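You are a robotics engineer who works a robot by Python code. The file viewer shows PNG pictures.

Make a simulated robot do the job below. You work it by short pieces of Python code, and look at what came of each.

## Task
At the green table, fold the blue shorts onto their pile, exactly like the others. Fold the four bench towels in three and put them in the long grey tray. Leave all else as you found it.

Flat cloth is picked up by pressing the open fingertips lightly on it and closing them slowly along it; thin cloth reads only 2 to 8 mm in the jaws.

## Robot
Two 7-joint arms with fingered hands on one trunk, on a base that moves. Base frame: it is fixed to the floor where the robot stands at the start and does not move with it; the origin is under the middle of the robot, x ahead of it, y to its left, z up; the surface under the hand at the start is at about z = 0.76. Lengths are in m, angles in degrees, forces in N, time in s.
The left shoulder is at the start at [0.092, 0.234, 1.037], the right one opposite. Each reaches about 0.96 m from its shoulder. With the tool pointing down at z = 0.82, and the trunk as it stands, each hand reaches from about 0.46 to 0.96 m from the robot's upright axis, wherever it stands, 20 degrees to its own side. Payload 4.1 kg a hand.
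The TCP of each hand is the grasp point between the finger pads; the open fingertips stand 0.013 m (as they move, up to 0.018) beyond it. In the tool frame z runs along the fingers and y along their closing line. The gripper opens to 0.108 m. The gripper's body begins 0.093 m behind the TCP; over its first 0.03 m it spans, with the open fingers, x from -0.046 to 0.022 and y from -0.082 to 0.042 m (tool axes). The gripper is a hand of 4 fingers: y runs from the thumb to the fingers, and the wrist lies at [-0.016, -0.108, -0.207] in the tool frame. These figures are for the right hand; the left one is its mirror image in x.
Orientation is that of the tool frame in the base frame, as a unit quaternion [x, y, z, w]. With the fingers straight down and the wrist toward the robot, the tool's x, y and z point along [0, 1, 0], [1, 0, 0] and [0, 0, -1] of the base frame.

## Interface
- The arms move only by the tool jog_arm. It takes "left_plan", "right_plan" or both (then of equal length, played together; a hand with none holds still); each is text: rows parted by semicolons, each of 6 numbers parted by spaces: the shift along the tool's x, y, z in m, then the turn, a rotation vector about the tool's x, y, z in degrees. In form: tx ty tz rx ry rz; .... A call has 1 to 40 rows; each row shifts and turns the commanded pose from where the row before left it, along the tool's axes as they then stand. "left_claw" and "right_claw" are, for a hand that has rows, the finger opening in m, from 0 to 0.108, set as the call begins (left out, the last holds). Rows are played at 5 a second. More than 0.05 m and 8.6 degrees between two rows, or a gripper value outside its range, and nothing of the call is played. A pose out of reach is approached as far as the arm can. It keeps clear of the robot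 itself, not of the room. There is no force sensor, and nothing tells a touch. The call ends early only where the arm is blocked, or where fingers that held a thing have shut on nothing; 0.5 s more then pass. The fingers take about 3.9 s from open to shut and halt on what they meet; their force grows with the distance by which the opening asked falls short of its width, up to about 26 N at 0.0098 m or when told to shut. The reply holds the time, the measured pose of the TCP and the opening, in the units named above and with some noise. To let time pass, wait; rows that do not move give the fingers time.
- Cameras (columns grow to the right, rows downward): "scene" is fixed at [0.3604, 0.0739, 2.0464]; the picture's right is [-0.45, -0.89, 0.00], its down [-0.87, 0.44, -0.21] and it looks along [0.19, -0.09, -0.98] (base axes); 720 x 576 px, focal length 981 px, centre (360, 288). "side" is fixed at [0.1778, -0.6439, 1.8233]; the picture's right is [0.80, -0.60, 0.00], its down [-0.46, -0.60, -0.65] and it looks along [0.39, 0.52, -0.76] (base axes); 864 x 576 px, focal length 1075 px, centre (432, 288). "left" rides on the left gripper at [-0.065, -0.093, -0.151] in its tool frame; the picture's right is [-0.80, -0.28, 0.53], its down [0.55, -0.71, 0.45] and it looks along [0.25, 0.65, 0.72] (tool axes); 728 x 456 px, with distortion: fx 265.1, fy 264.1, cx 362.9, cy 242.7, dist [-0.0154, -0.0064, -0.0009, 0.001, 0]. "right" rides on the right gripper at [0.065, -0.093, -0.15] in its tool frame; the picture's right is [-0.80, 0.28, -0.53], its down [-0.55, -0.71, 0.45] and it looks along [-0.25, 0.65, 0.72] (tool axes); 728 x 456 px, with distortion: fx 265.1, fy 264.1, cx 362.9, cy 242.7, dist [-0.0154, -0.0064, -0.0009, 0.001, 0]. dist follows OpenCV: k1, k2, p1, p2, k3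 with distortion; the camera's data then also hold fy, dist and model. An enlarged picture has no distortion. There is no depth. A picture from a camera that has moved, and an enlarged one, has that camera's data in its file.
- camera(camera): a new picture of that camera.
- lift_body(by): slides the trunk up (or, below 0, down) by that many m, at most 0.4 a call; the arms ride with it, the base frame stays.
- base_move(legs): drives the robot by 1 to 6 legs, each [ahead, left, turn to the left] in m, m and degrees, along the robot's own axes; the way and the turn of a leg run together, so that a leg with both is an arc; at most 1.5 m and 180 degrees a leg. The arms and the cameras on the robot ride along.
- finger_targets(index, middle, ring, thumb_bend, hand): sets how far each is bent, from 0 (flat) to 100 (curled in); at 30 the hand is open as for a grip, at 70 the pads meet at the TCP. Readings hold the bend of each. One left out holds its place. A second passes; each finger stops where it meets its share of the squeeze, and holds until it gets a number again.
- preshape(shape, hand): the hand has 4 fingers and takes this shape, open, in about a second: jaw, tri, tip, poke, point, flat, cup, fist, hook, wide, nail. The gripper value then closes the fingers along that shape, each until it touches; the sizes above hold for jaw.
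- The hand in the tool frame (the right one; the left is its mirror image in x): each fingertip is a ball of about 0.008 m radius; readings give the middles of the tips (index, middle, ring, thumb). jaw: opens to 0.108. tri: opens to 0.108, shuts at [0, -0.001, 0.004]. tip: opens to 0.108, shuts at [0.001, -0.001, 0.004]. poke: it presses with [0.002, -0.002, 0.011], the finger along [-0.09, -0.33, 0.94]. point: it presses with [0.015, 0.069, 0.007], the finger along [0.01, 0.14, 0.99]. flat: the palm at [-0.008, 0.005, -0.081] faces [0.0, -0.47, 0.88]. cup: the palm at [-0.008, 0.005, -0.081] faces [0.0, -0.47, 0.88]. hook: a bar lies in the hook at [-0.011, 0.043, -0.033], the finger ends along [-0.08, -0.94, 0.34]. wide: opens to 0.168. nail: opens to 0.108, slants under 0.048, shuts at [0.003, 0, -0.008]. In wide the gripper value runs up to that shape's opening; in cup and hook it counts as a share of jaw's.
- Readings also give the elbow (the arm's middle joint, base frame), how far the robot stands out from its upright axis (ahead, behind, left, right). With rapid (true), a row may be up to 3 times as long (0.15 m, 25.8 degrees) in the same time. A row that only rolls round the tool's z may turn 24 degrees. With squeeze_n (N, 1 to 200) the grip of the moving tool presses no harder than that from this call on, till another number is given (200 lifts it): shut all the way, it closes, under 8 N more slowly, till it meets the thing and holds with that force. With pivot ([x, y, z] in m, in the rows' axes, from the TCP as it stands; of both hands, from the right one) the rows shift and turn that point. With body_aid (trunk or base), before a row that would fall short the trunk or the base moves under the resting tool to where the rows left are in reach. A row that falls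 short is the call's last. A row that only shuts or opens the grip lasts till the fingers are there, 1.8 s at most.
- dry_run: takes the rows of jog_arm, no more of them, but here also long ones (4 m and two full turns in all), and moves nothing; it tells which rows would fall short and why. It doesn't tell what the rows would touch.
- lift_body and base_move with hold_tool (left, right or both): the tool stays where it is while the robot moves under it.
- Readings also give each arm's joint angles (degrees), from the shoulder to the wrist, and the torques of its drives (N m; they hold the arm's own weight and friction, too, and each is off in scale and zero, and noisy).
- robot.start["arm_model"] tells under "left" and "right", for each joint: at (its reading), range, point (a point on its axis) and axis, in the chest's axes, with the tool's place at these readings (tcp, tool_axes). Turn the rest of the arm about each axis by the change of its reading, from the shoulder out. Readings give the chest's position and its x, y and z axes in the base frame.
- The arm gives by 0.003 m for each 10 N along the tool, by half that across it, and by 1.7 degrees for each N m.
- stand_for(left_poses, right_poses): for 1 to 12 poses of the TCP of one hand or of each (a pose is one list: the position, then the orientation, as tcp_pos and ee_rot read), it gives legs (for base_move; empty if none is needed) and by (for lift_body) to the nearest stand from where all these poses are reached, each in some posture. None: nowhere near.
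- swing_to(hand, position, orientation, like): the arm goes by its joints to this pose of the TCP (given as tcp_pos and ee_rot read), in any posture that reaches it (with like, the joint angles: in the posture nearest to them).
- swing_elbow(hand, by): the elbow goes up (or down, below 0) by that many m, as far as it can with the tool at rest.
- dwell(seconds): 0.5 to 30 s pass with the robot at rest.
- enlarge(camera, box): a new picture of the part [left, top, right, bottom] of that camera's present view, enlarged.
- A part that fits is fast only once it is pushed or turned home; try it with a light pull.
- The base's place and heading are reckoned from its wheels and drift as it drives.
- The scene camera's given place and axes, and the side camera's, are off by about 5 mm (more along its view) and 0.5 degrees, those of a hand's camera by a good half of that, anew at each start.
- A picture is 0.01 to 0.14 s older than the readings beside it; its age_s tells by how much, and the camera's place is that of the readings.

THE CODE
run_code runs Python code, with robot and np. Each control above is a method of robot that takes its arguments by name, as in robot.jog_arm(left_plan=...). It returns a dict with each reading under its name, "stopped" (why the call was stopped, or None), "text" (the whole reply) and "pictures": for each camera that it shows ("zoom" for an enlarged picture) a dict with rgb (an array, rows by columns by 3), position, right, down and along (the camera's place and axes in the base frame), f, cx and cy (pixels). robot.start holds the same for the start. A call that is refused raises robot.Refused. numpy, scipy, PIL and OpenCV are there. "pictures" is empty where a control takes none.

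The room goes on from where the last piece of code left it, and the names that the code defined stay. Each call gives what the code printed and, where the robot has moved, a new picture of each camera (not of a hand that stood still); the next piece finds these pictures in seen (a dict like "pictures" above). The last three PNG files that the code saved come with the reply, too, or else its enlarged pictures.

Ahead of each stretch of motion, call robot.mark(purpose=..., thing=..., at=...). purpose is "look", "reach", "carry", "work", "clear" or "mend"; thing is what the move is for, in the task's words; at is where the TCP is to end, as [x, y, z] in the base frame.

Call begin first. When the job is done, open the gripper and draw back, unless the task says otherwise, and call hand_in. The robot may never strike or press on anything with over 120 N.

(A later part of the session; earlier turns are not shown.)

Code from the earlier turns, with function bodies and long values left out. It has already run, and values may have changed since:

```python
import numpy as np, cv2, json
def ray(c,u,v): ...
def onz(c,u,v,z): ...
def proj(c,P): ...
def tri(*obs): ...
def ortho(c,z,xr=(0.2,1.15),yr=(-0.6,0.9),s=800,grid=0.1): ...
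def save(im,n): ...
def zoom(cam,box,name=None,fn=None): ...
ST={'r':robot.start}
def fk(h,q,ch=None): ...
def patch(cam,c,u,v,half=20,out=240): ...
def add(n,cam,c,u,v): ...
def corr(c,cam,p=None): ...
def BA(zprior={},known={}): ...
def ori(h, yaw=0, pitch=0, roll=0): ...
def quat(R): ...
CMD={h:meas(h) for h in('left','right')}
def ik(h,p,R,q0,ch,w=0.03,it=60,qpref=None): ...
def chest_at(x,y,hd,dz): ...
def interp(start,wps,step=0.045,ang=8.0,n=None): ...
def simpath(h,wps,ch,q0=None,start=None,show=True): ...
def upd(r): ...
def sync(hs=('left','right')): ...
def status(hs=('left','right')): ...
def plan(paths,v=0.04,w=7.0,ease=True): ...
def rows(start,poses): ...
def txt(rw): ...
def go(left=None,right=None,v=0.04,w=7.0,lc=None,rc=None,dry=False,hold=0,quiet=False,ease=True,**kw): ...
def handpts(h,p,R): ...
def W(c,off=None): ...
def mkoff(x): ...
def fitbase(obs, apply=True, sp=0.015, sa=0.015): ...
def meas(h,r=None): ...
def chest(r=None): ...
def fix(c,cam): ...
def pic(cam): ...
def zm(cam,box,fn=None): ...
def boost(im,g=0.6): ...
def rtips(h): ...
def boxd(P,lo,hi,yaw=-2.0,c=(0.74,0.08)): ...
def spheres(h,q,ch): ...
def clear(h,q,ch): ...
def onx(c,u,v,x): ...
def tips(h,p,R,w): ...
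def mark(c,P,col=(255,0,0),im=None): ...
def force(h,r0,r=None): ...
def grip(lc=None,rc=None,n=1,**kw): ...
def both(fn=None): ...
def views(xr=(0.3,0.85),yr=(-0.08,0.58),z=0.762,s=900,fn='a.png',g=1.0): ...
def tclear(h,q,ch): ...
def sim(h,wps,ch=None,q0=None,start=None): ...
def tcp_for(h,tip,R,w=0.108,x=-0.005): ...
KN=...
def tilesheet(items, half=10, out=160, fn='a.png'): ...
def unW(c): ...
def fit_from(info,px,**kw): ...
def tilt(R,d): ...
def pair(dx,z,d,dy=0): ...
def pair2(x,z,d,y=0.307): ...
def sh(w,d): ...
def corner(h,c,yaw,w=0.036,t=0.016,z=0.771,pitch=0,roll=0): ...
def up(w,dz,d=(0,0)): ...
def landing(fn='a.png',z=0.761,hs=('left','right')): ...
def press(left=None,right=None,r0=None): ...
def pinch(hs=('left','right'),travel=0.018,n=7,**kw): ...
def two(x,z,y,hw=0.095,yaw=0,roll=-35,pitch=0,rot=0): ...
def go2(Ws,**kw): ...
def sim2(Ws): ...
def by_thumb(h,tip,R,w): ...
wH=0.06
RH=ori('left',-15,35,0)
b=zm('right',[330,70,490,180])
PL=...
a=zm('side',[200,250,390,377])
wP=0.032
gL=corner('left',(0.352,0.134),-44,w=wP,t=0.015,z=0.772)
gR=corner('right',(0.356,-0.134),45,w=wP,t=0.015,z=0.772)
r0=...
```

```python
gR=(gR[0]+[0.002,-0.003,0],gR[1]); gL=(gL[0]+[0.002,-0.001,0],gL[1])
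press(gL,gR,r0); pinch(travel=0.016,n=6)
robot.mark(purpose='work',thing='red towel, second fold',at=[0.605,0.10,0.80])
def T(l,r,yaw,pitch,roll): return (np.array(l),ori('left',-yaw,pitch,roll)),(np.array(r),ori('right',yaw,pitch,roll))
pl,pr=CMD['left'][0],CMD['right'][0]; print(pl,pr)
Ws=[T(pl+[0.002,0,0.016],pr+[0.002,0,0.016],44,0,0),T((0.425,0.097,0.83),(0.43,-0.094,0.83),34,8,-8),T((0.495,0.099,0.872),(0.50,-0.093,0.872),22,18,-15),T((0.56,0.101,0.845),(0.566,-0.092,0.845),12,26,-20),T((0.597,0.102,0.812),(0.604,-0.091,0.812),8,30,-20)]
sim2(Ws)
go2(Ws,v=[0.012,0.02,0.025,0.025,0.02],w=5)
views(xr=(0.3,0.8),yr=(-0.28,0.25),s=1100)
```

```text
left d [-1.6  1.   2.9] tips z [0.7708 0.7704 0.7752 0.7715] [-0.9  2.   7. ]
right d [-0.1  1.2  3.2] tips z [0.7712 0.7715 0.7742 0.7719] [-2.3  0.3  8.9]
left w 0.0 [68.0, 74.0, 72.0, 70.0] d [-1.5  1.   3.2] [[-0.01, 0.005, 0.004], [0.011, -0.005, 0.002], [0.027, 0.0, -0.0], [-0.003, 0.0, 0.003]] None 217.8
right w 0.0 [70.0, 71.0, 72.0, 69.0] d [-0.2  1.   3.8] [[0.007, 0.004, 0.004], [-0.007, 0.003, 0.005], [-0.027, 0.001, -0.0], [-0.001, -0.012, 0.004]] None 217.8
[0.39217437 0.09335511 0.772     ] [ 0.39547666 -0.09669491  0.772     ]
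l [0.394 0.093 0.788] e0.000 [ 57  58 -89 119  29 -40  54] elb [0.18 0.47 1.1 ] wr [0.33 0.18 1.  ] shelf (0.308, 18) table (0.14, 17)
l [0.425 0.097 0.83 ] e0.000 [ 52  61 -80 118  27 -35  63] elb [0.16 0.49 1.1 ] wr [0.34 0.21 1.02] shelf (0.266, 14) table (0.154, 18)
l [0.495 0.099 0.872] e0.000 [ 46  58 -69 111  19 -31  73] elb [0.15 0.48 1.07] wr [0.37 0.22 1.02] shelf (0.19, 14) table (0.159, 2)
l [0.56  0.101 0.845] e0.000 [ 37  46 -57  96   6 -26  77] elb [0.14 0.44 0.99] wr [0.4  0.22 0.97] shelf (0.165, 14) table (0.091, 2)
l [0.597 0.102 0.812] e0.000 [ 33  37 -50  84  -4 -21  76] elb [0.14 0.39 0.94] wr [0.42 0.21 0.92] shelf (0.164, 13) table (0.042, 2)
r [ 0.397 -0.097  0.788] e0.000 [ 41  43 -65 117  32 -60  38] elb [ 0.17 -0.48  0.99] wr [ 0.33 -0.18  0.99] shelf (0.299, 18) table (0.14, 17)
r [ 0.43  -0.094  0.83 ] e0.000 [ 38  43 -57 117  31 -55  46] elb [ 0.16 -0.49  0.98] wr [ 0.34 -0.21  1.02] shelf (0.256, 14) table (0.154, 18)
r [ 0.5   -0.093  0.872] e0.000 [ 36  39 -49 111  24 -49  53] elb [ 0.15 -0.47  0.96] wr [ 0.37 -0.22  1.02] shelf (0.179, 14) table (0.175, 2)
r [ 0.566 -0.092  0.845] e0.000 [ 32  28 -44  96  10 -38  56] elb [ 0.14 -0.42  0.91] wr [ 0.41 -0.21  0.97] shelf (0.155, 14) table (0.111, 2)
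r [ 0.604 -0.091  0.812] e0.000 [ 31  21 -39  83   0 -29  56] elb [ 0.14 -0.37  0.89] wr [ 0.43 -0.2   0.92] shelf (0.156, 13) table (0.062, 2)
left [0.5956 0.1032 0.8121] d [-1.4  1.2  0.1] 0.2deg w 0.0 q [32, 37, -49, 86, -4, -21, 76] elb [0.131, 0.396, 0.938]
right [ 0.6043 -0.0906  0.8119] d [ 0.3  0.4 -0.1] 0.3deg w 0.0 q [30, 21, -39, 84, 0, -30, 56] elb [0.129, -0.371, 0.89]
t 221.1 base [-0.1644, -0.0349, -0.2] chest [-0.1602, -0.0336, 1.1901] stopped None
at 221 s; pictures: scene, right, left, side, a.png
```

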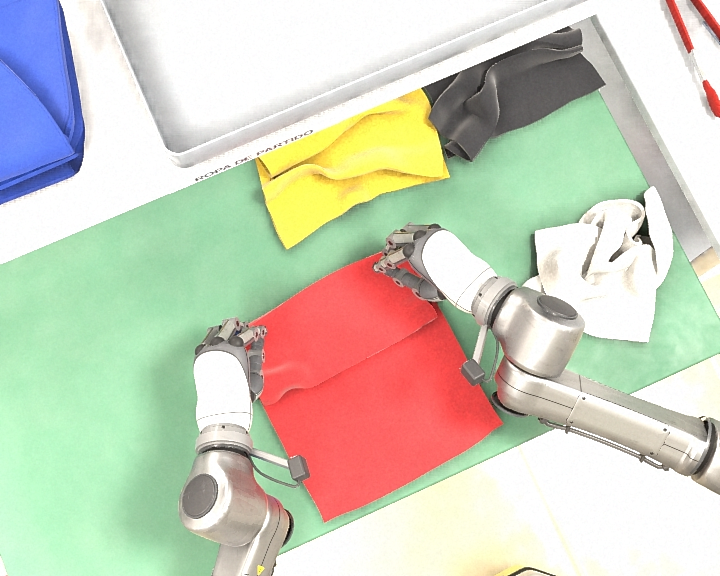

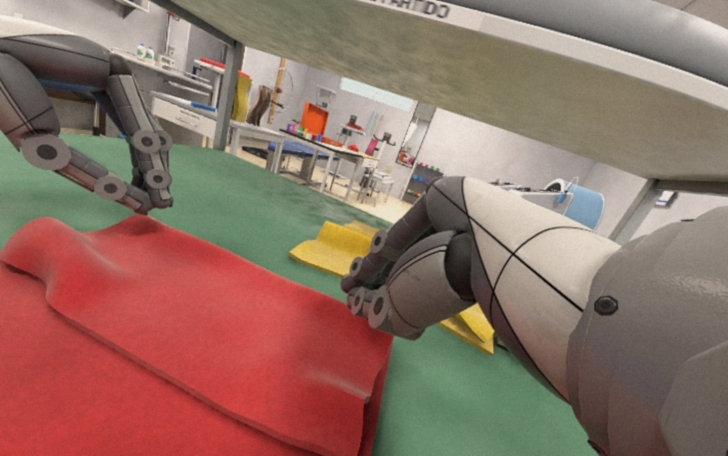

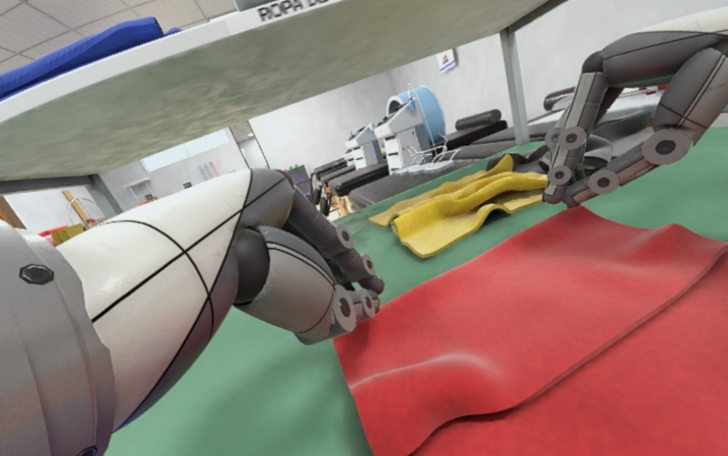

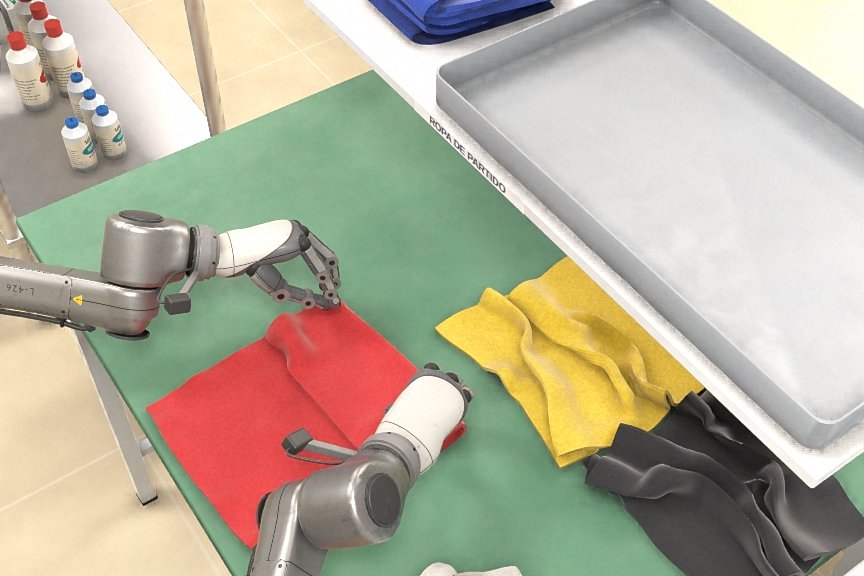

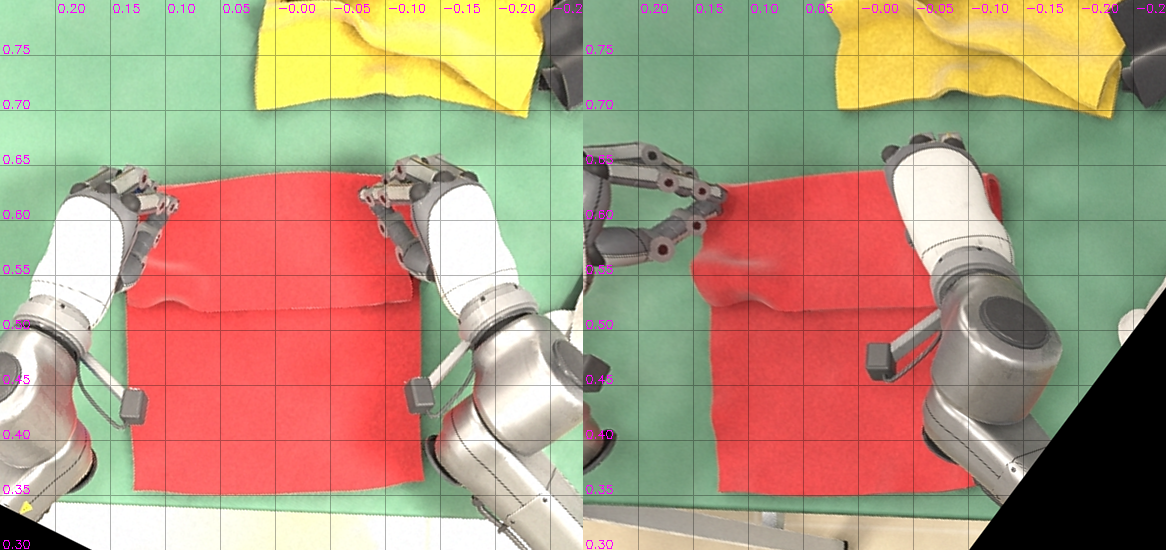

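```python
import inspect
status()
views((0.25,1.0),(-0.6,0.3),0.762,1000,'v.png')
```

```text
left [0.5956 0.1032 0.8121] d [-1.4  1.2  0.1] 0.2deg w 0.0 q [32, 37, -49, 86, -4, -21, 76] elb [0.131, 0.396, 0.938]
right [ 0.6043 -0.0906  0.8119] d [ 0.3  0.4 -0.1] 0.3deg w 0.0 q [30, 21, -39, 84, 0, -30, 56] elb [0.129, -0.371, 0.89]
t 221.1 base [-0.1644, -0.0349, -0.2] chest [-0.1602, -0.0336, 1.1901] stopped None
at 221 s; pictures: v.png
```

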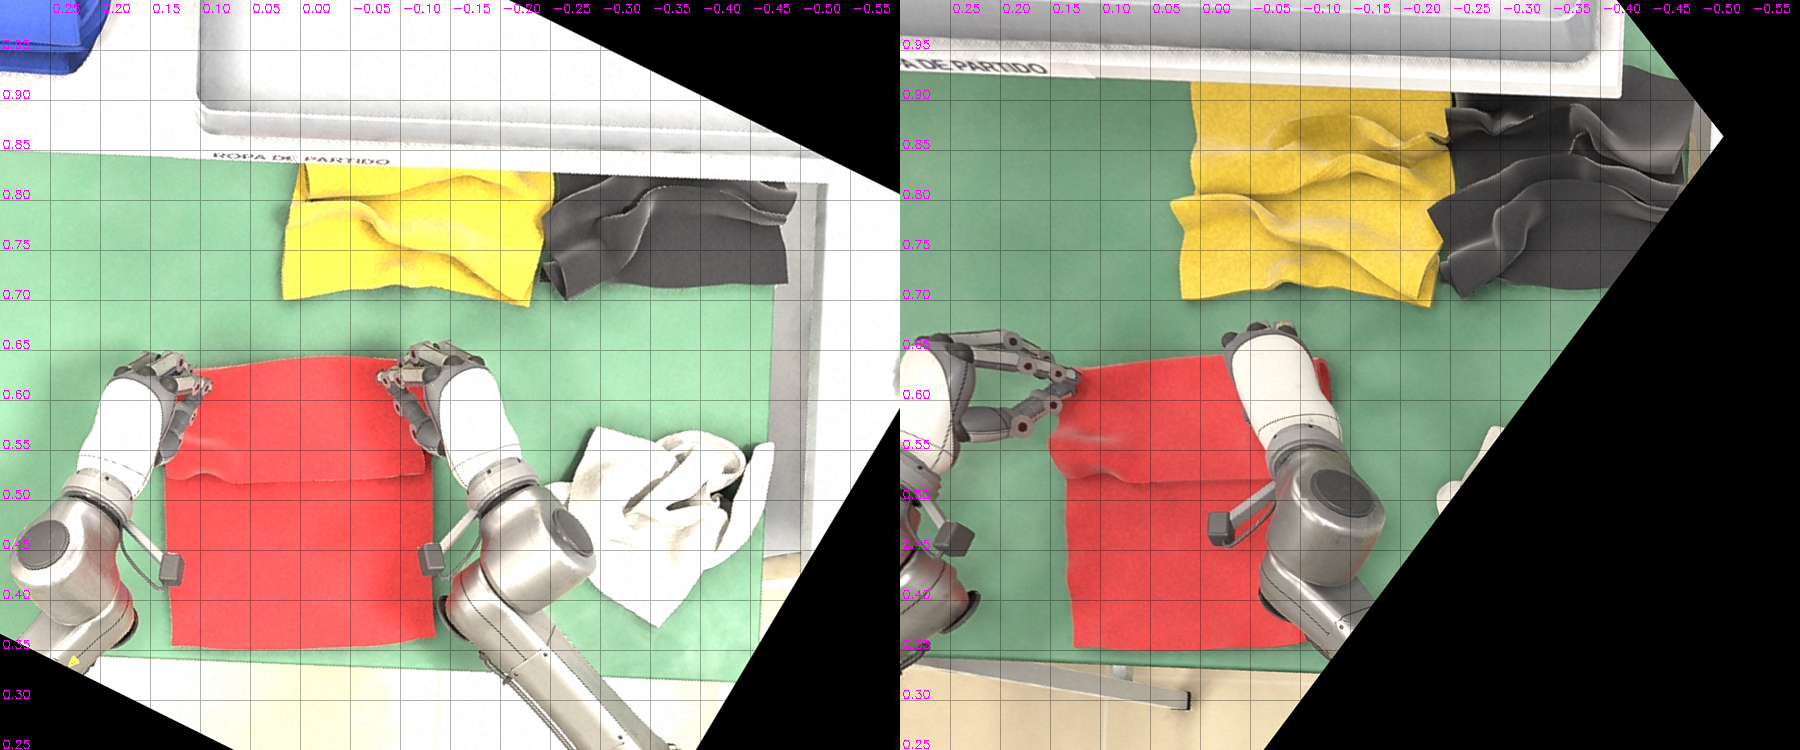

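```python
import linecache
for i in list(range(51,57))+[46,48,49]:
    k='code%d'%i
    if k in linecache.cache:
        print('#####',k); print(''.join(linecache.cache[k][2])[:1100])
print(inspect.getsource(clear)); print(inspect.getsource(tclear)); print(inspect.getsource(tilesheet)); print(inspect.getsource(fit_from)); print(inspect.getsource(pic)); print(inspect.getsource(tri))
save(pic('scene')['rgb'],'a.png'); save(pic('side')['rgb'],'b.png')
```

```text
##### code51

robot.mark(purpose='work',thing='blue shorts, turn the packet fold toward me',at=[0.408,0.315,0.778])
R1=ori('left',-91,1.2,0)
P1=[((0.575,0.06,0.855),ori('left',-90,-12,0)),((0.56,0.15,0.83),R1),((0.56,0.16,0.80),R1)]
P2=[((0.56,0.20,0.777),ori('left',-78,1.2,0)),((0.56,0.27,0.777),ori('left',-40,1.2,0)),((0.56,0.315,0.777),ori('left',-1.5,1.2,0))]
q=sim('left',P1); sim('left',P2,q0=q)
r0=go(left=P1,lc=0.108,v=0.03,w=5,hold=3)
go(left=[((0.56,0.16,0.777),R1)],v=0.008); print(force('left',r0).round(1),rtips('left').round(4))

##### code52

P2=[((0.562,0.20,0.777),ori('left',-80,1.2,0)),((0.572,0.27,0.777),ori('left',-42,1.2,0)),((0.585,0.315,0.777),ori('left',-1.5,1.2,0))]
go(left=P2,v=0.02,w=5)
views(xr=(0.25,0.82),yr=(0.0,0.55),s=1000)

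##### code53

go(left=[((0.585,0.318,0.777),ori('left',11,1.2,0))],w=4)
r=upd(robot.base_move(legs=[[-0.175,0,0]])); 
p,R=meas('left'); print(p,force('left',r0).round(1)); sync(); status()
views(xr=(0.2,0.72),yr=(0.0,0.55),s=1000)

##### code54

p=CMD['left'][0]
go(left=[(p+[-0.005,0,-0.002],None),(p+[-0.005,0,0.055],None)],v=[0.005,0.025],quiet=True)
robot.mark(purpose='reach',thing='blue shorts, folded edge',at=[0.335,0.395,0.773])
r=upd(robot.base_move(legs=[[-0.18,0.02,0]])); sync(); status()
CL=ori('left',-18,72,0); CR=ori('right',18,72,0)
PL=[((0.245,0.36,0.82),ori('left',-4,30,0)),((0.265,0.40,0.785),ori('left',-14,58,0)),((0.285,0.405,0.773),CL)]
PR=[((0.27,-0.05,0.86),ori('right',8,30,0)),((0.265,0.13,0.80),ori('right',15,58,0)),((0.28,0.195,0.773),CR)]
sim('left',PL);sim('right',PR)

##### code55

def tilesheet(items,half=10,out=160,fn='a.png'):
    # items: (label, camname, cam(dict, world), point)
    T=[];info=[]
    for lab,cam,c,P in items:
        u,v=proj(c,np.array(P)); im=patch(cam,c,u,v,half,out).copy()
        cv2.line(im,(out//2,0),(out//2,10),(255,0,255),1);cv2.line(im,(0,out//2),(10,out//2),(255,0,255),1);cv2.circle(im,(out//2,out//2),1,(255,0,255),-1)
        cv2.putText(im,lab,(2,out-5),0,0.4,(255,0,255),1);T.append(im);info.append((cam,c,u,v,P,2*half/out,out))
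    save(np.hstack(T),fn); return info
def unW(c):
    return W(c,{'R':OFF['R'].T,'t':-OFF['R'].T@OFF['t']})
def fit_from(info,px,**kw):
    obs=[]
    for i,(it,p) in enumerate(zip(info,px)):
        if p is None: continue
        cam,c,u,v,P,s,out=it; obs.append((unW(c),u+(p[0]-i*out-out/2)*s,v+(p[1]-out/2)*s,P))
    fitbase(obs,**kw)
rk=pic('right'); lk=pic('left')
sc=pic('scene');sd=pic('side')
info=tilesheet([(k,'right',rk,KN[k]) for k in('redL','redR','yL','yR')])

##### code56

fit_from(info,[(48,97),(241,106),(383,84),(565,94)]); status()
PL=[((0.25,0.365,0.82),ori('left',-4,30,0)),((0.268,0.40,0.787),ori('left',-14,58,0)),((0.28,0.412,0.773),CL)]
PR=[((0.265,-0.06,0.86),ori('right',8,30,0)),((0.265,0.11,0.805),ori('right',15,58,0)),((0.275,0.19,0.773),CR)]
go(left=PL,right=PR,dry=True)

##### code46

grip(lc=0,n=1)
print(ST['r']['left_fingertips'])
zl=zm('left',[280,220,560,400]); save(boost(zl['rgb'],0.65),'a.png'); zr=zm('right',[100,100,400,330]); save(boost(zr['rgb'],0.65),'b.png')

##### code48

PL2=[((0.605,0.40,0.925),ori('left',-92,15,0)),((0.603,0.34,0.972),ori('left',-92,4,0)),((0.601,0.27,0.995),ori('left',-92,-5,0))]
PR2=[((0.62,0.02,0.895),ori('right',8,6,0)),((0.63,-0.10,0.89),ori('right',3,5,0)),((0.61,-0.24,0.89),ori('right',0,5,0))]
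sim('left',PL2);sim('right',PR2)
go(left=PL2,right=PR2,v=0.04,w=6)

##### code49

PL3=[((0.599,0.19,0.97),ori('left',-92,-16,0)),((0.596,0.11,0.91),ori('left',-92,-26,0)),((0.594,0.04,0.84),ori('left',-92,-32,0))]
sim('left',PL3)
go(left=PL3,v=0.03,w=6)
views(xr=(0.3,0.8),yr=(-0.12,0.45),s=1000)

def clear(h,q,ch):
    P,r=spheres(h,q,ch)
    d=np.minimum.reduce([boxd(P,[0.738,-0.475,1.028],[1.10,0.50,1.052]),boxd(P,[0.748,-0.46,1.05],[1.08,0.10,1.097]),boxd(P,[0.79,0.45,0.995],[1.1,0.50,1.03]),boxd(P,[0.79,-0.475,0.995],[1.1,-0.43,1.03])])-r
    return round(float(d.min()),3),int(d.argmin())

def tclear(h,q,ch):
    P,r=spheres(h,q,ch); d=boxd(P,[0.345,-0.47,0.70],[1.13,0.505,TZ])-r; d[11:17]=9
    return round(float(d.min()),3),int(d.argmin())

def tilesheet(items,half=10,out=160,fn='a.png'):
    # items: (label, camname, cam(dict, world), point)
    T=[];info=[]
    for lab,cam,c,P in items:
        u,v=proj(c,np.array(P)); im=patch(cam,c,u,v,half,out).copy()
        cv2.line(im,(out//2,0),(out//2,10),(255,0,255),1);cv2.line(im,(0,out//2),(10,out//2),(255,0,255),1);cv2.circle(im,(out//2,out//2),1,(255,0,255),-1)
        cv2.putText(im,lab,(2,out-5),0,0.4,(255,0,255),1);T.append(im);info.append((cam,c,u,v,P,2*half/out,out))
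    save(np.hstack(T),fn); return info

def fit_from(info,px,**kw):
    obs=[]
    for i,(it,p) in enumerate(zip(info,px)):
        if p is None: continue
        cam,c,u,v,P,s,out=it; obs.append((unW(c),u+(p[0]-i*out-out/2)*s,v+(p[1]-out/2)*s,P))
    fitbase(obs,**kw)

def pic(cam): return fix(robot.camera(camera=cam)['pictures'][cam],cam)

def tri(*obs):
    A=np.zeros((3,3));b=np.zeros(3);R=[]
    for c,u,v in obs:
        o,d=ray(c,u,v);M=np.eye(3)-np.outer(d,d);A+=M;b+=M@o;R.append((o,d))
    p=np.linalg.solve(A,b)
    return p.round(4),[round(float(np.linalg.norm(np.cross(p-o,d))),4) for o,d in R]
at 221 s; pictures: a.png, b.png
```

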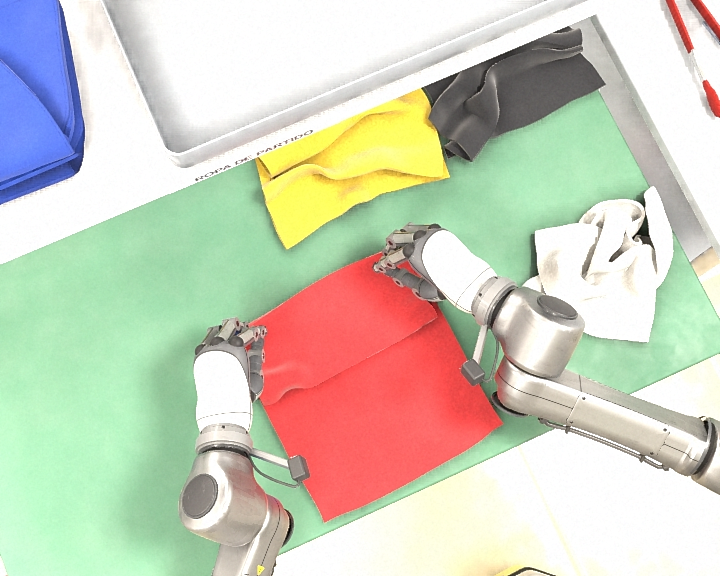

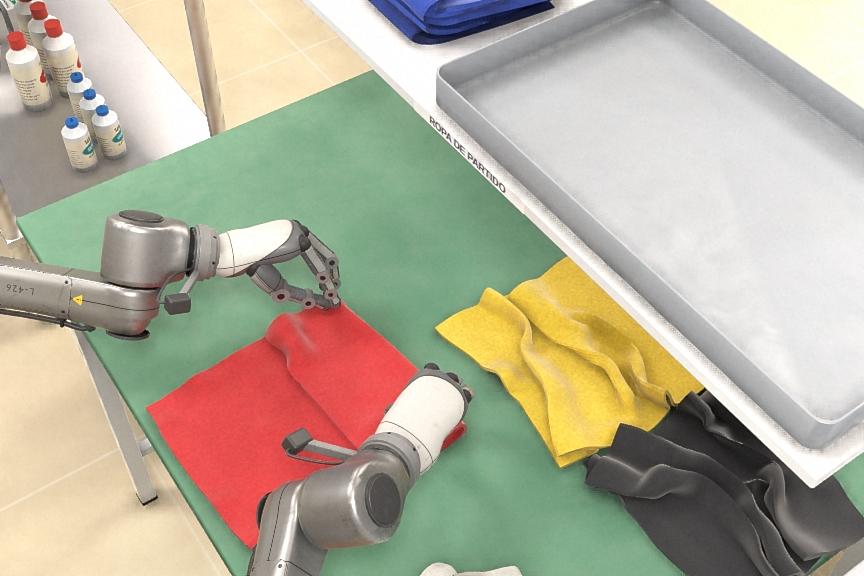

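```python
print({k:v for k,v in ST['r'].items() if k not in('pictures','text')})
print([(j['range']) for j in robot.start['arm_model']['right']['joints']] if 'joints' in robot.start['arm_model']['right'] else robot.start['arm_model']['right'])
sc,sd=views((0.28,0.7),(-0.2,0.2),0.760,1900,'a.png')
```

```text
{'stopped': None, 'clock': 221.1, 'left_tcp_pos': [0.5926, 0.1016, 0.8121], 'left_ee_rot': [0.75, 0.587, 0.038, 0.304], 'left_grip_width': 0.0, 'left_shape': 'jaw', 'left_bend': [70.0, 71.0, 71.0, 69.0], 'left_fingertips': [[-0.0088, 0.0046, 0.0051], [0.0104, 0.0038, 0.0029], [0.027, 0.0042, -0.0002], [-0.0023, -0.0046, 0.0027]], 'left_joint angles': [32.2, 37.2, -49.4, 85.9, -3.9, -21.2, 75.7], 'left_joint torques': [22.13, 7.58, 8.27, 6.61, -1.12, 0.72, 0.03], 'left_elbow': [0.131, 0.396, 0.938], 'right_tcp_pos': [0.5998, -0.0922, 0.8119], 'right_ee_rot': [0.591, 0.746, 0.303, 0.042], 'right_grip_width': 0.0, 'right_shape': 'jaw', 'right_bend': [67.0, 72.0, 71.0, 67.0], 'right_fingertips': [[0.0102, 0.0051, 0.0056], [-0.0112, 0.001, 0.0026], [-0.0263, 0.004, 0.0001], [0.0024, -0.004, 0.0012]], 'right_joint angles': [30.3, 20.7, -39.3, 83.9, 0.0, -29.5, 55.9], 'right_joint torques': [13.27, 1.9, 3.87, 8.54, -1.3, 1.36, 0.01], 'right_elbow': [0.129, -0.371, 0.89], "left joints allow a turn about the tool's z of": [320.0, -190.0], "right joints allow a turn about the tool's z of": [70.0, -330.0], 'trunk travel left (down, up)': [-0.697, 0.243], 'robot x, y, heading': [-0.1644, -0.0349, -0.2], 'stands out': [0.8, 0.29, 0.52, 0.42], 'chest position': [-0.1602, -0.0336, 1.1901], 'chest axes': [[1.0, -0.0026, -0.0043], [0.0026, 1.0, -0.0005], [0.0043, 0.0004, 1.0]]}
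{'at': [37.65, 98.62, -22.69, 116.38, -96.1, 66.86, -143.03], 'range': [[-66.0, 170.0], [-23.0, 147.0], [-147.0, 147.0], [2.0, 144.0], [-164.0, 164.0], [-115.0, 115.0], [-172.0, 172.0]], 'point': [[0.0662, -0.1644, 0.0008], [0.0795, -0.2366, 0.0052], [0.0899, -0.3491, 0.026], [0.1445, -0.6074, 0.082], [0.2474, -0.5747, 0.1043], [0.4007, -0.3984, 0.1098], [0.4341, -0.3985, 0.066]], 'axis': [[-0.0011, -0.955, 0.2967], [-0.7896, -0.1812, -0.5862], [0.0903, -0.9793, 0.1811], [-0.2552, 0.153, 0.9547], [0.8223, 0.5538, 0.1311], [-0.4786, 0.7976, -0.3671], [0.6062, -0.0023, -0.7953]], 'slides': [False, False, False, False, False, False, False], 'tcp': [0.5101, -0.3828, -0.0966], 'tool_axes': [[-0.0005, 1.0, -0.0033], [1.0, 0.0005, 0.0055], [0.0055, -0.0033, -1.0]]}
at 221 s; pictures: a.png
```

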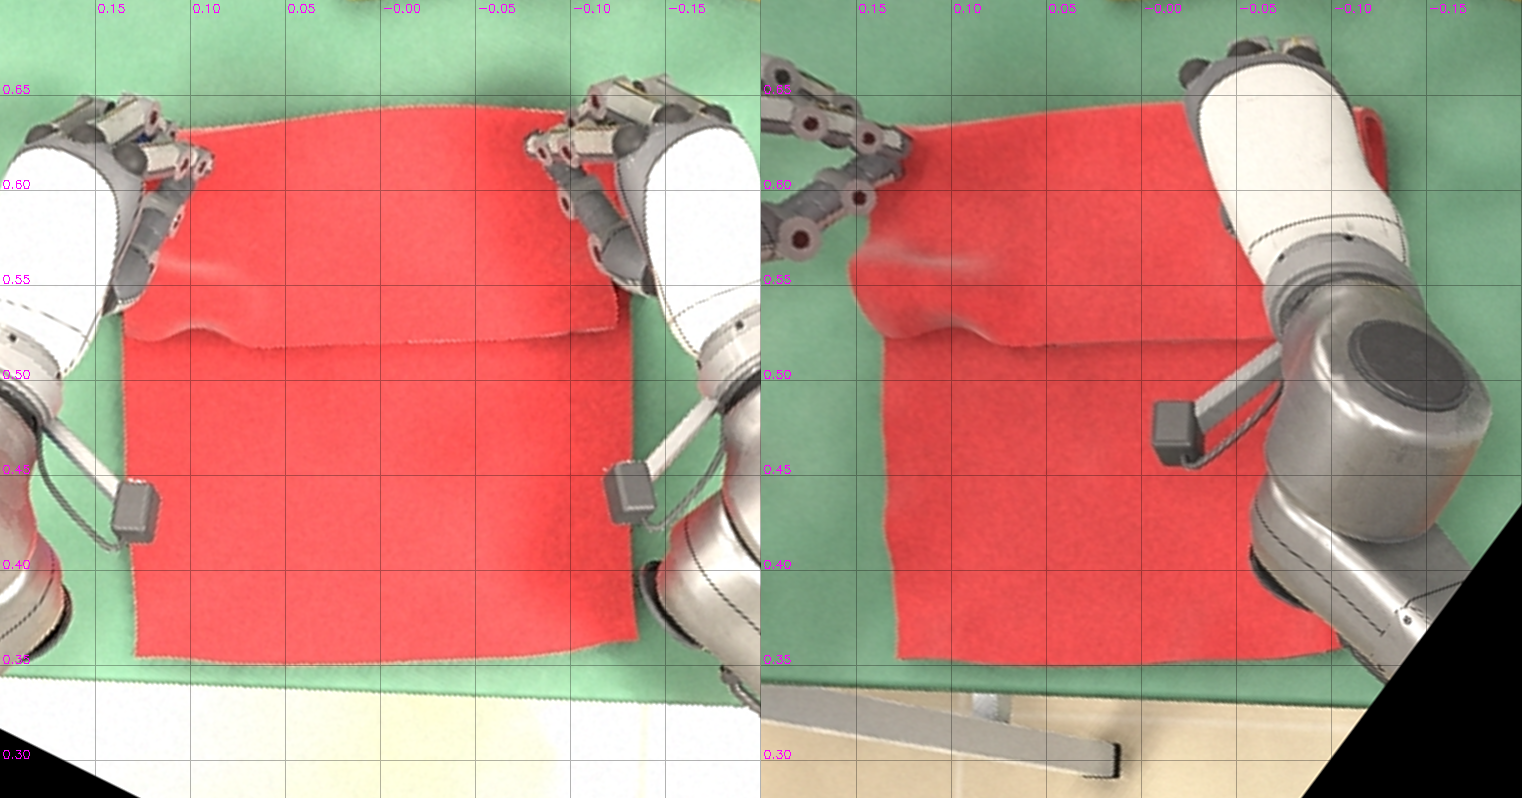

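```python
def edge(y): return 0.336+0.038*y
def chs(dx=0,dy=0,dz=0):
    c=chest(); return (c[0]+np.array([dx,dy,dz]),c[1])
def sim3(Ws,ch=None,Q=None):
    Q=Q or {h:np.array(ST['r'][h+'_joint angles']) for h in('left','right')}
    return {h:sim(h,[w[i] for w in Ws],ch=ch,q0=Q[h]) for i,h in enumerate(('left','right'))}
SL=ori('left',-12,40,0); SR=ori('right',12,40,0)
def tips(l,r,RL=None,RR=None,w=0.108):
    RL=SL if RL is None else RL; RR=SR if RR is None else RR
    return (tcp_for('left',l,RL,w,0),RL),(tcp_for('right',r,RR,w,0),RR)
def ew(d,z,y=0.002,hw=0.098,yaw=14,pitch=65,roll=0): return two(edge(y)+d,z,y,hw=hw,yaw=yaw,roll=roll,pitch=pitch,rot=-2.2)
Wa=[tips((0.41,0.10,0.87),(0.41,-0.096,0.87)),tips((0.40,0.10,0.79),(0.405,-0.096,0.79))]
Wb=[tips((0.40,0.10,0.767),(0.405,-0.096,0.767)),tips((0.352,0.10,0.767),(0.342,-0.096,0.767)),ew(-0.014,0.765)]
Wc=[ew(-0.08,0.785,pitch=58),ew(-0.15,0.81,pitch=48),ew(-0.135,0.84,pitch=40),ew(-0.08,0.875,pitch=28),ew(-0.015,0.885,pitch=16),ew(0.04,0.85,pitch=8),ew(0.065,0.80,pitch=5)]
Q=sim3(Wa+Wb+Wc,chs(-0.15,0.035))
```

```text
l [0.361 0.11  0.833] e0.000 [ 20  30 -46 102 -33 -42  72] elb [-0.09  0.4   0.88] wr [0.15 0.17 0.92] shelf (0.293, 14) table (0.114, 3)
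l [0.351 0.11  0.753] e0.000 [ 13  24 -42  89 -49 -30  81] elb [-0.13  0.37  0.85] wr [0.14 0.17 0.84] shelf (0.35, 12) table (0.109, 18)
l [0.351 0.11  0.73 ] e0.000 [ 12  21 -40  85 -55 -25  85] elb [-0.13  0.35  0.84] wr [0.14 0.17 0.82] shelf (0.398, 12) table (0.087, 18)
l [0.303 0.11  0.73 ] e0.000 [  6  23 -41  92 -57 -28  83] elb [-0.17  0.37  0.83] wr [0.1  0.17 0.82] shelf (0.418, 12) table (0.093, 18)
l [0.326 0.1   0.765] e0.000 [  14   28  -44   78 -116  -37  148] elb [-0.13  0.39  0.86] wr [0.11 0.18 0.75] shelf (0.41, 12) table (0.114, 18)
l [0.26  0.1   0.785] e0.000 [   1   27  -37   95 -105  -25  128] elb [-0.21  0.4   0.84] wr [0.04 0.18 0.8 ] shelf (0.421, 12) table (0.141, 18)
l [0.19 0.1  0.81] e0.000 [-11  23 -38 113 -64 -23  76] elb [-0.29  0.37  0.83] wr [-0.02  0.18  0.87] shelf (0.468, 12) table (0.203, 18)
l [0.205 0.1   0.84 ] e0.000 [  0  31 -47 123 -40 -44  62] elb [-0.22  0.41  0.85] wr [0.   0.18 0.93] shelf (0.48, 12) table (0.252, 18)
l [0.26  0.1   0.875] e0.000 [ 18  34 -48 127 -13 -65  54] elb [-0.1   0.43  0.88] wr [0.08 0.17 1.01] shelf (0.415, 12) table (0.248, 18)
l [0.325 0.1   0.885] e0.000 [ 32  34 -46 119  10 -73  50] elb [-0.01  0.41  0.93] wr [0.17 0.16 1.05] shelf (0.35, 14) table (0.243, 18)
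l [0.38 0.1  0.85] e0.000 [ 39  32 -47 104  20 -71  46] elb [0.03 0.39 0.95] wr [0.25 0.15 1.04] shelf (0.302, 14) table (0.204, 3)
l [0.405 0.1   0.8  ] e0.000 [ 40  29 -49  93  22 -65  43] elb [0.03 0.37 0.95] wr [0.29 0.15 1.  ] shelf (0.301, 14) table (0.154, 3)
r [ 0.361 -0.106  0.833] e0.000 [ 14  19 -36 102 -29 -38  54] elb [-0.12 -0.34  0.84] wr [ 0.15 -0.17  0.92] shelf (0.275, 14) table (0.107, 3)
r [ 0.356 -0.106  0.753] e0.000 [  8  12 -30  89 -42 -23  59] elb [-0.16 -0.3   0.82] wr [ 0.15 -0.17  0.84] shelf (0.34, 12) table (0.107, 18)
r [ 0.356 -0.106  0.73 ] e0.000 [  7   9 -27  85 -47 -18  60] elb [-0.16 -0.28  0.82] wr [ 0.15 -0.17  0.82] shelf (0.387, 12) table (0.084, 18)
r [ 0.293 -0.106  0.73 ] e0.000 [ -2  10 -29  94 -49 -20  59] elb [-0.22 -0.29  0.81] wr [ 0.09 -0.17  0.82] shelf (0.406, 12) table (0.087, 18)
r [ 0.318 -0.096  0.765] e0.000 [ -4 -20   2  81 -45  27  25] elb [-0.23 -0.11  0.83] wr [ 0.09 -0.16  0.75] shelf (0.411, 12) table (0.114, 18)
r [ 0.252 -0.096  0.785] e0.000 [-16 -18  -5  96 -64  19  45] elb [-0.3  -0.12  0.83] wr [ 0.03 -0.16  0.8 ] shelf (0.422, 12) table (0.142, 18)
r [ 0.182 -0.096  0.81 ] e0.000 [ -27  -16   -6  113 -114   20   98] elb [-0.37 -0.13  0.84] wr [-0.04 -0.16  0.87] shelf (0.469, 12) table (0.204, 18)
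r [ 0.197 -0.096  0.84 ] e0.000 [ -21  -19    1  124 -147   38  130] elb [-0.33 -0.11  0.84] wr [-0.01 -0.16  0.93] shelf (0.481, 12) table (0.252, 18)
r [ 0.252 -0.096  0.875] e0.025 [  -2  -23   10  127 -164   64  144] elb [-0.22 -0.1   0.84] wr [ 0.06 -0.16  1.01] shelf (0.415, 12) table (0.249, 18)
r [ 0.317 -0.096  0.885] e0.053 [  19    1    2  117 -164   82  172] elb [-0.08 -0.24  0.84] wr [ 0.16 -0.16  1.06] shelf (0.359, 14) table (0.251, 18)
r [ 0.372 -0.096  0.85 ] e0.052 [  28    3    2  100 -164   81  172] elb [-0.03 -0.25  0.87] wr [ 0.24 -0.15  1.05] shelf (0.307, 14) table (0.212, 3)
r [ 0.397 -0.096  0.8  ] e0.049 [  29    4    1   89 -164   74  172] elb [-0.02 -0.25  0.87] wr [ 0.27 -0.15  1.  ] shelf (0.304, 14) table (0.161, 3)
at 221 s; pictures: none, as the robot has not moved
```

```python
robot.mark(purpose='mend',thing='red towel, regrip the near edge',at=[0.35,0.11,0.73])
r=upd(robot.swing_elbow(hand='right',by=0.06)); sync()
r=upd(robot.base_move(legs=[[-0.145,0.035,0]])); sync(); status()
lk=pic('left');rk=pic('right')
info=tilesheet([(k,'right',rk,KN[k]) for k in('yL','yR')]+[(k,'left',lk,KN[k]) for k in('yL','yR')],half=15,out=200)
```

```text
left [0.4514 0.1358 0.8119] d [0. 0. 0.] 0.0deg w 0.0 q [32, 37, -49, 86, -4, -21, 76] elb [-0.0129, 0.43, 0.938]
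right [ 0.4589 -0.0578  0.8112] d [0. 0. 0.] 0.0deg w 0.0 q [39, 32, -59, 81, -16, -26, 92] elb [0.023, -0.39, 0.948]
t 224.3 base [-0.3094, 0.0009, -0.4] chest [-0.3044, 0.0021, 1.1907] stopped None
at 224 s; pictures: scene, right, left, side, a.png
```

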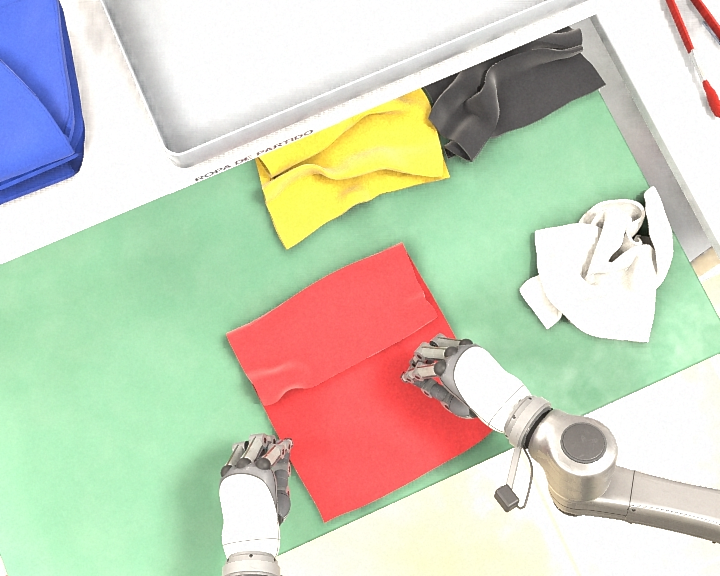

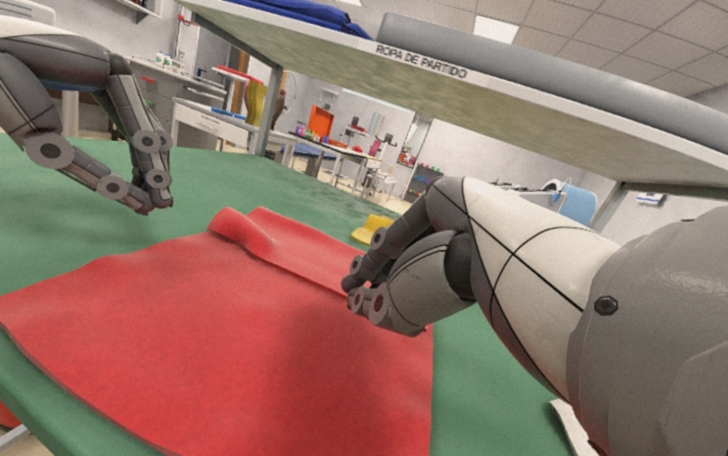

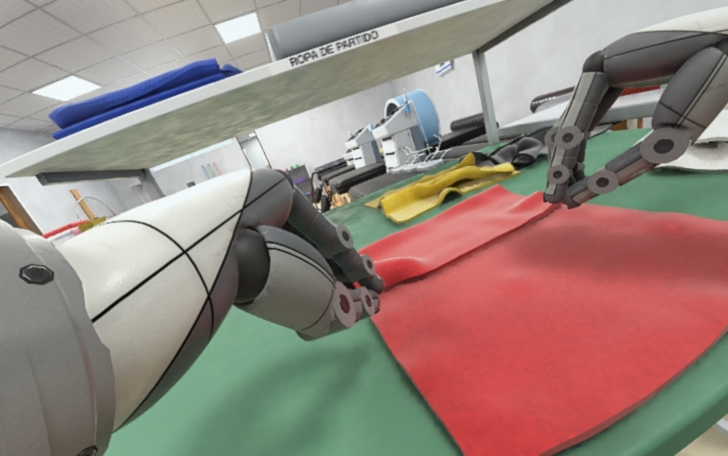

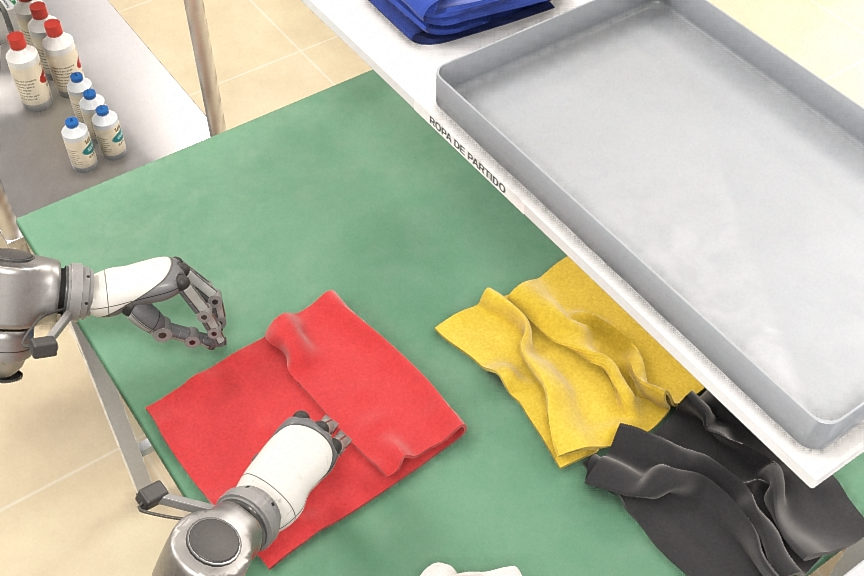

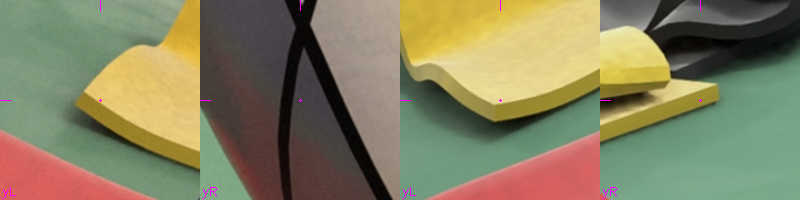

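```python
fit_from(info,[(83,93),None,(495,106),(717,84)]); status()
a=zm('right',[190,185,310,265]); b=zm('side',[245,280,365,360]); c=zm('left',[350,225,470,305])
save(np.hstack([cv2.resize(x['rgb'],(660,440)) for x in(a,b,c)]),'a.png')
```

```text
offset mm,deg [ 4.9 -9.1] 0.42 res mm [ 1.2  2.1  1.6  0.  -0.9  5.9]
left [0.4553 0.1323 0.8119] d [0. 0. 0.] 0.0deg w 0.0 q [32, 37, -49, 86, -4, -21, 76] elb [-0.0129, 0.43, 0.938]
right [ 0.4642 -0.0612  0.8112] d [0. 0. 0.] 0.0deg w 0.0 q [39, 32, -59, 81, -16, -26, 92] elb [0.023, -0.39, 0.948]
t 224.3 base [-0.3094, 0.0009, -0.4] chest [-0.3044, 0.0021, 1.1907] stopped None
at 224 s; pictures: a.png
```

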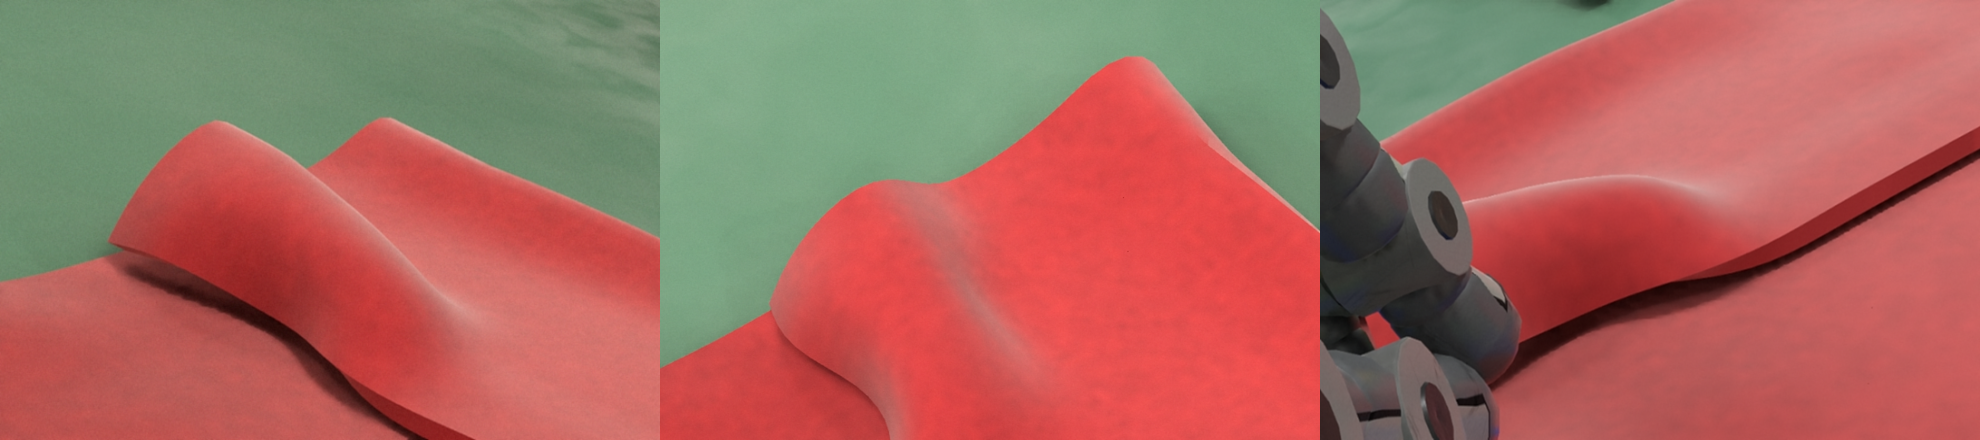

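```python
Wa=[tips((0.415,0.11,0.86),(0.42,-0.085,0.86),ori('left',-11,36,-8),ori('right',11,36,-8)),tips((0.40,0.10,0.82),(0.403,-0.096,0.82)),tips((0.398,0.10,0.785),(0.402,-0.096,0.785))]
Q=sim3(Wa+Wb+Wc)
go2(Wa+Wb+Wc,dry=True)
r0=go2(Wa,lc=0.108,rc=0.108,v=[0.018,0.015,0.012],w=4)
print(rtips('left').round(3),rtips('right').round(3))
```

```text
l [0.364 0.121 0.827] e0.000 [ 20  36 -47 104 -23 -36  73] elb [-0.08  0.43  0.9 ] wr [0.17 0.2  0.93] shelf (0.286, 14) table (0.11, 3)
l [0.351 0.11  0.783] e0.000 [ 13  27 -43  96 -42 -34  75] elb [-0.12  0.38  0.85] wr [0.14 0.17 0.87] shelf (0.352, 12) table (0.138, 3)
l [0.349 0.11  0.748] e0.000 [ 11  23 -41  90 -50 -28  80] elb [-0.13  0.36  0.84] wr [0.14 0.17 0.84] shelf (0.385, 12) table (0.105, 18)
l [0.351 0.11  0.73 ] e0.000 [ 10  21 -38  86 -55 -24  83] elb [-0.14  0.35  0.84] wr [0.14 0.17 0.82] shelf (0.405, 12) table (0.087, 18)
l [0.303 0.11  0.73 ] e0.000 [  4  23 -39  93 -57 -26  82] elb [-0.18  0.36  0.83] wr [0.1  0.17 0.82] shelf (0.418, 12) table (0.093, 18)
l [0.326 0.1   0.765] e0.000 [  12   29  -43   80 -118  -36  150] elb [-0.13  0.39  0.86] wr [0.11 0.18 0.75] shelf (0.41, 12) table (0.114, 18)
l [0.26  0.1   0.785] e0.000 [  -1   28  -36   96 -107  -24  130] elb [-0.21  0.39  0.84] wr [0.04 0.18 0.8 ] shelf (0.421, 12) table (0.141, 18)
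l [0.19 0.1  0.81] e0.000 [-13  23 -37 114 -65 -21  77] elb [-0.3   0.36  0.84] wr [-0.02  0.18  0.87] shelf (0.468, 12) table (0.203, 18)
l [0.205 0.1   0.84 ] e0.000 [ -1  32 -47 124 -40 -44  63] elb [-0.22  0.41  0.85] wr [0.   0.18 0.93] shelf (0.48, 12) table (0.252, 18)
l [0.26  0.1   0.875] e0.000 [ 17  36 -49 129 -13 -64  55] elb [-0.1   0.43  0.89] wr [0.08 0.17 1.01] shelf (0.415, 12) table (0.248, 18)
l [0.325 0.1   0.885] e0.000 [ 31  36 -47 121  10 -73  51] elb [-0.01  0.42  0.93] wr [0.17 0.16 1.05] shelf (0.35, 14) table (0.243, 18)
l [0.38 0.1  0.85] e0.000 [ 38  33 -47 106  20 -71  47] elb [0.03 0.39 0.95] wr [0.25 0.15 1.04] shelf (0.302, 14) table (0.204, 3)
l [0.405 0.1   0.8  ] e0.000 [ 40  31 -49  96  22 -65  44] elb [0.04 0.37 0.95] wr [0.29 0.15 1.  ] shelf (0.301, 14) table (0.154, 3)
r [ 0.369 -0.096  0.827] e0.000 [ 29  39 -59 102 -29 -43  89] elb [-0.02 -0.45  0.93] wr [ 0.17 -0.18  0.93] shelf (0.267, 14) table (0.083, 2)
r [ 0.354 -0.106  0.783] e0.000 [ 23  34 -58  96 -45 -44  93] elb [-0.06 -0.43  0.9 ] wr [ 0.15 -0.17  0.87] shelf (0.34, 12) table (0.126, 3)
r [ 0.353 -0.106  0.748] e0.000 [ 21  32 -58  90 -52 -41  98] elb [-0.07 -0.42  0.88] wr [ 0.15 -0.17  0.84] shelf (0.374, 12) table (0.102, 18)
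r [ 0.356 -0.106  0.73 ] e0.000 [ 21  31 -57  86 -55 -39 102] elb [-0.07 -0.41  0.88] wr [ 0.15 -0.17  0.82] shelf (0.394, 12) table (0.084, 18)
r [ 0.293 -0.106  0.73 ] e0.000 [ 15  33 -59  95 -57 -43  99] elb [-0.11 -0.43  0.87] wr [ 0.09 -0.17  0.82] shelf (0.406, 12) table (0.087, 18)
r [ 0.318 -0.096  0.765] e0.000 [ 18  30 -59  80 -97 -52 135] elb [-0.09 -0.41  0.87] wr [ 0.09 -0.16  0.75] shelf (0.411, 12) table (0.114, 18)
r [ 0.252 -0.096  0.785] e0.000 [  9  33 -57  97 -87 -48 117] elb [-0.15 -0.43  0.86] wr [ 0.03 -0.16  0.8 ] shelf (0.422, 12) table (0.142, 18)
r [ 0.182 -0.096  0.81 ] e0.000 [  1  34 -58 115 -69 -50  92] elb [-0.2  -0.44  0.86] wr [-0.04 -0.16  0.87] shelf (0.469, 12) table (0.204, 18)
r [ 0.197 -0.096  0.84 ] e0.000 [  5  34 -58 124 -48 -57  74] elb [-0.17 -0.44  0.86] wr [-0.01 -0.16  0.93] shelf (0.481, 12) table (0.252, 18)
r [ 0.252 -0.096  0.875] e0.000 [ 19  33 -54 128 -20 -73  61] elb [-0.08 -0.43  0.88] wr [ 0.07 -0.15  1.01] shelf (0.416, 12) table (0.249, 18)
r [ 0.317 -0.096  0.885] e0.000 [ 32  33 -49 121   4 -79  57] elb [ 0.   -0.41  0.92] wr [ 0.16 -0.14  1.05] shelf (0.351, 14) table (0.243, 18)
r [ 0.372 -0.096  0.85 ] e0.000 [ 38  31 -49 107  15 -76  53] elb [ 0.04 -0.39  0.94] wr [ 0.24 -0.14  1.04] shelf (0.303, 14) table (0.204, 3)
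r [ 0.397 -0.096  0.8  ] e0.000 [ 39  28 -50  97  16 -69  51] elb [ 0.04 -0.38  0.94] wr [ 0.28 -0.14  1.  ] shelf (0.302, 14) table (0.154, 3)
24 rows every row is in reach
left fingertips at the last pose, as now bent (base frame): [[0.4, 0.094, 0.796], [0.403, 0.112, 0.797], [0.409, 0.128, 0.801], [0.392, 0.103, 0.798]]
right fingertips at the last pose, as now bent (base frame): [[0.391, -0.081, 0.796], [0.391, -0.102, 0.798], [0.396, -0.118, 0.801], [0.382, -0.091, 0.799]]
left [0.3481 0.11   0.749 ] d [-0.9 -0.4  0.8] 0.2deg w 0.1024 q [11, 24, -41, 91, -50, -29, 81] elb [-0.138, 0.374, 0.845]
right [ 0.3525 -0.1061  0.7488] d [-0.6  0.3  0.6] 0.2deg w 0.103 q [21, 32, -58, 90, -51, -41, 98] elb [-0.081, -0.412, 0.886]
t 227.2 base [-0.3093, 0.0008, -0.4] chest [-0.3063, 0.0017, 1.1909] stopped None
[[0.394 0.091 0.786]
 [0.398 0.109 0.785]
 [0.401 0.127 0.789]
 [0.305 0.126 0.708]] [[ 0.399 -0.088  0.785]
 [ 0.403 -0.106  0.784]
 [ 0.405 -0.124  0.788]
 [ 0.309 -0.122  0.708]]
at 227 s; pictures: scene, right, left, side
```

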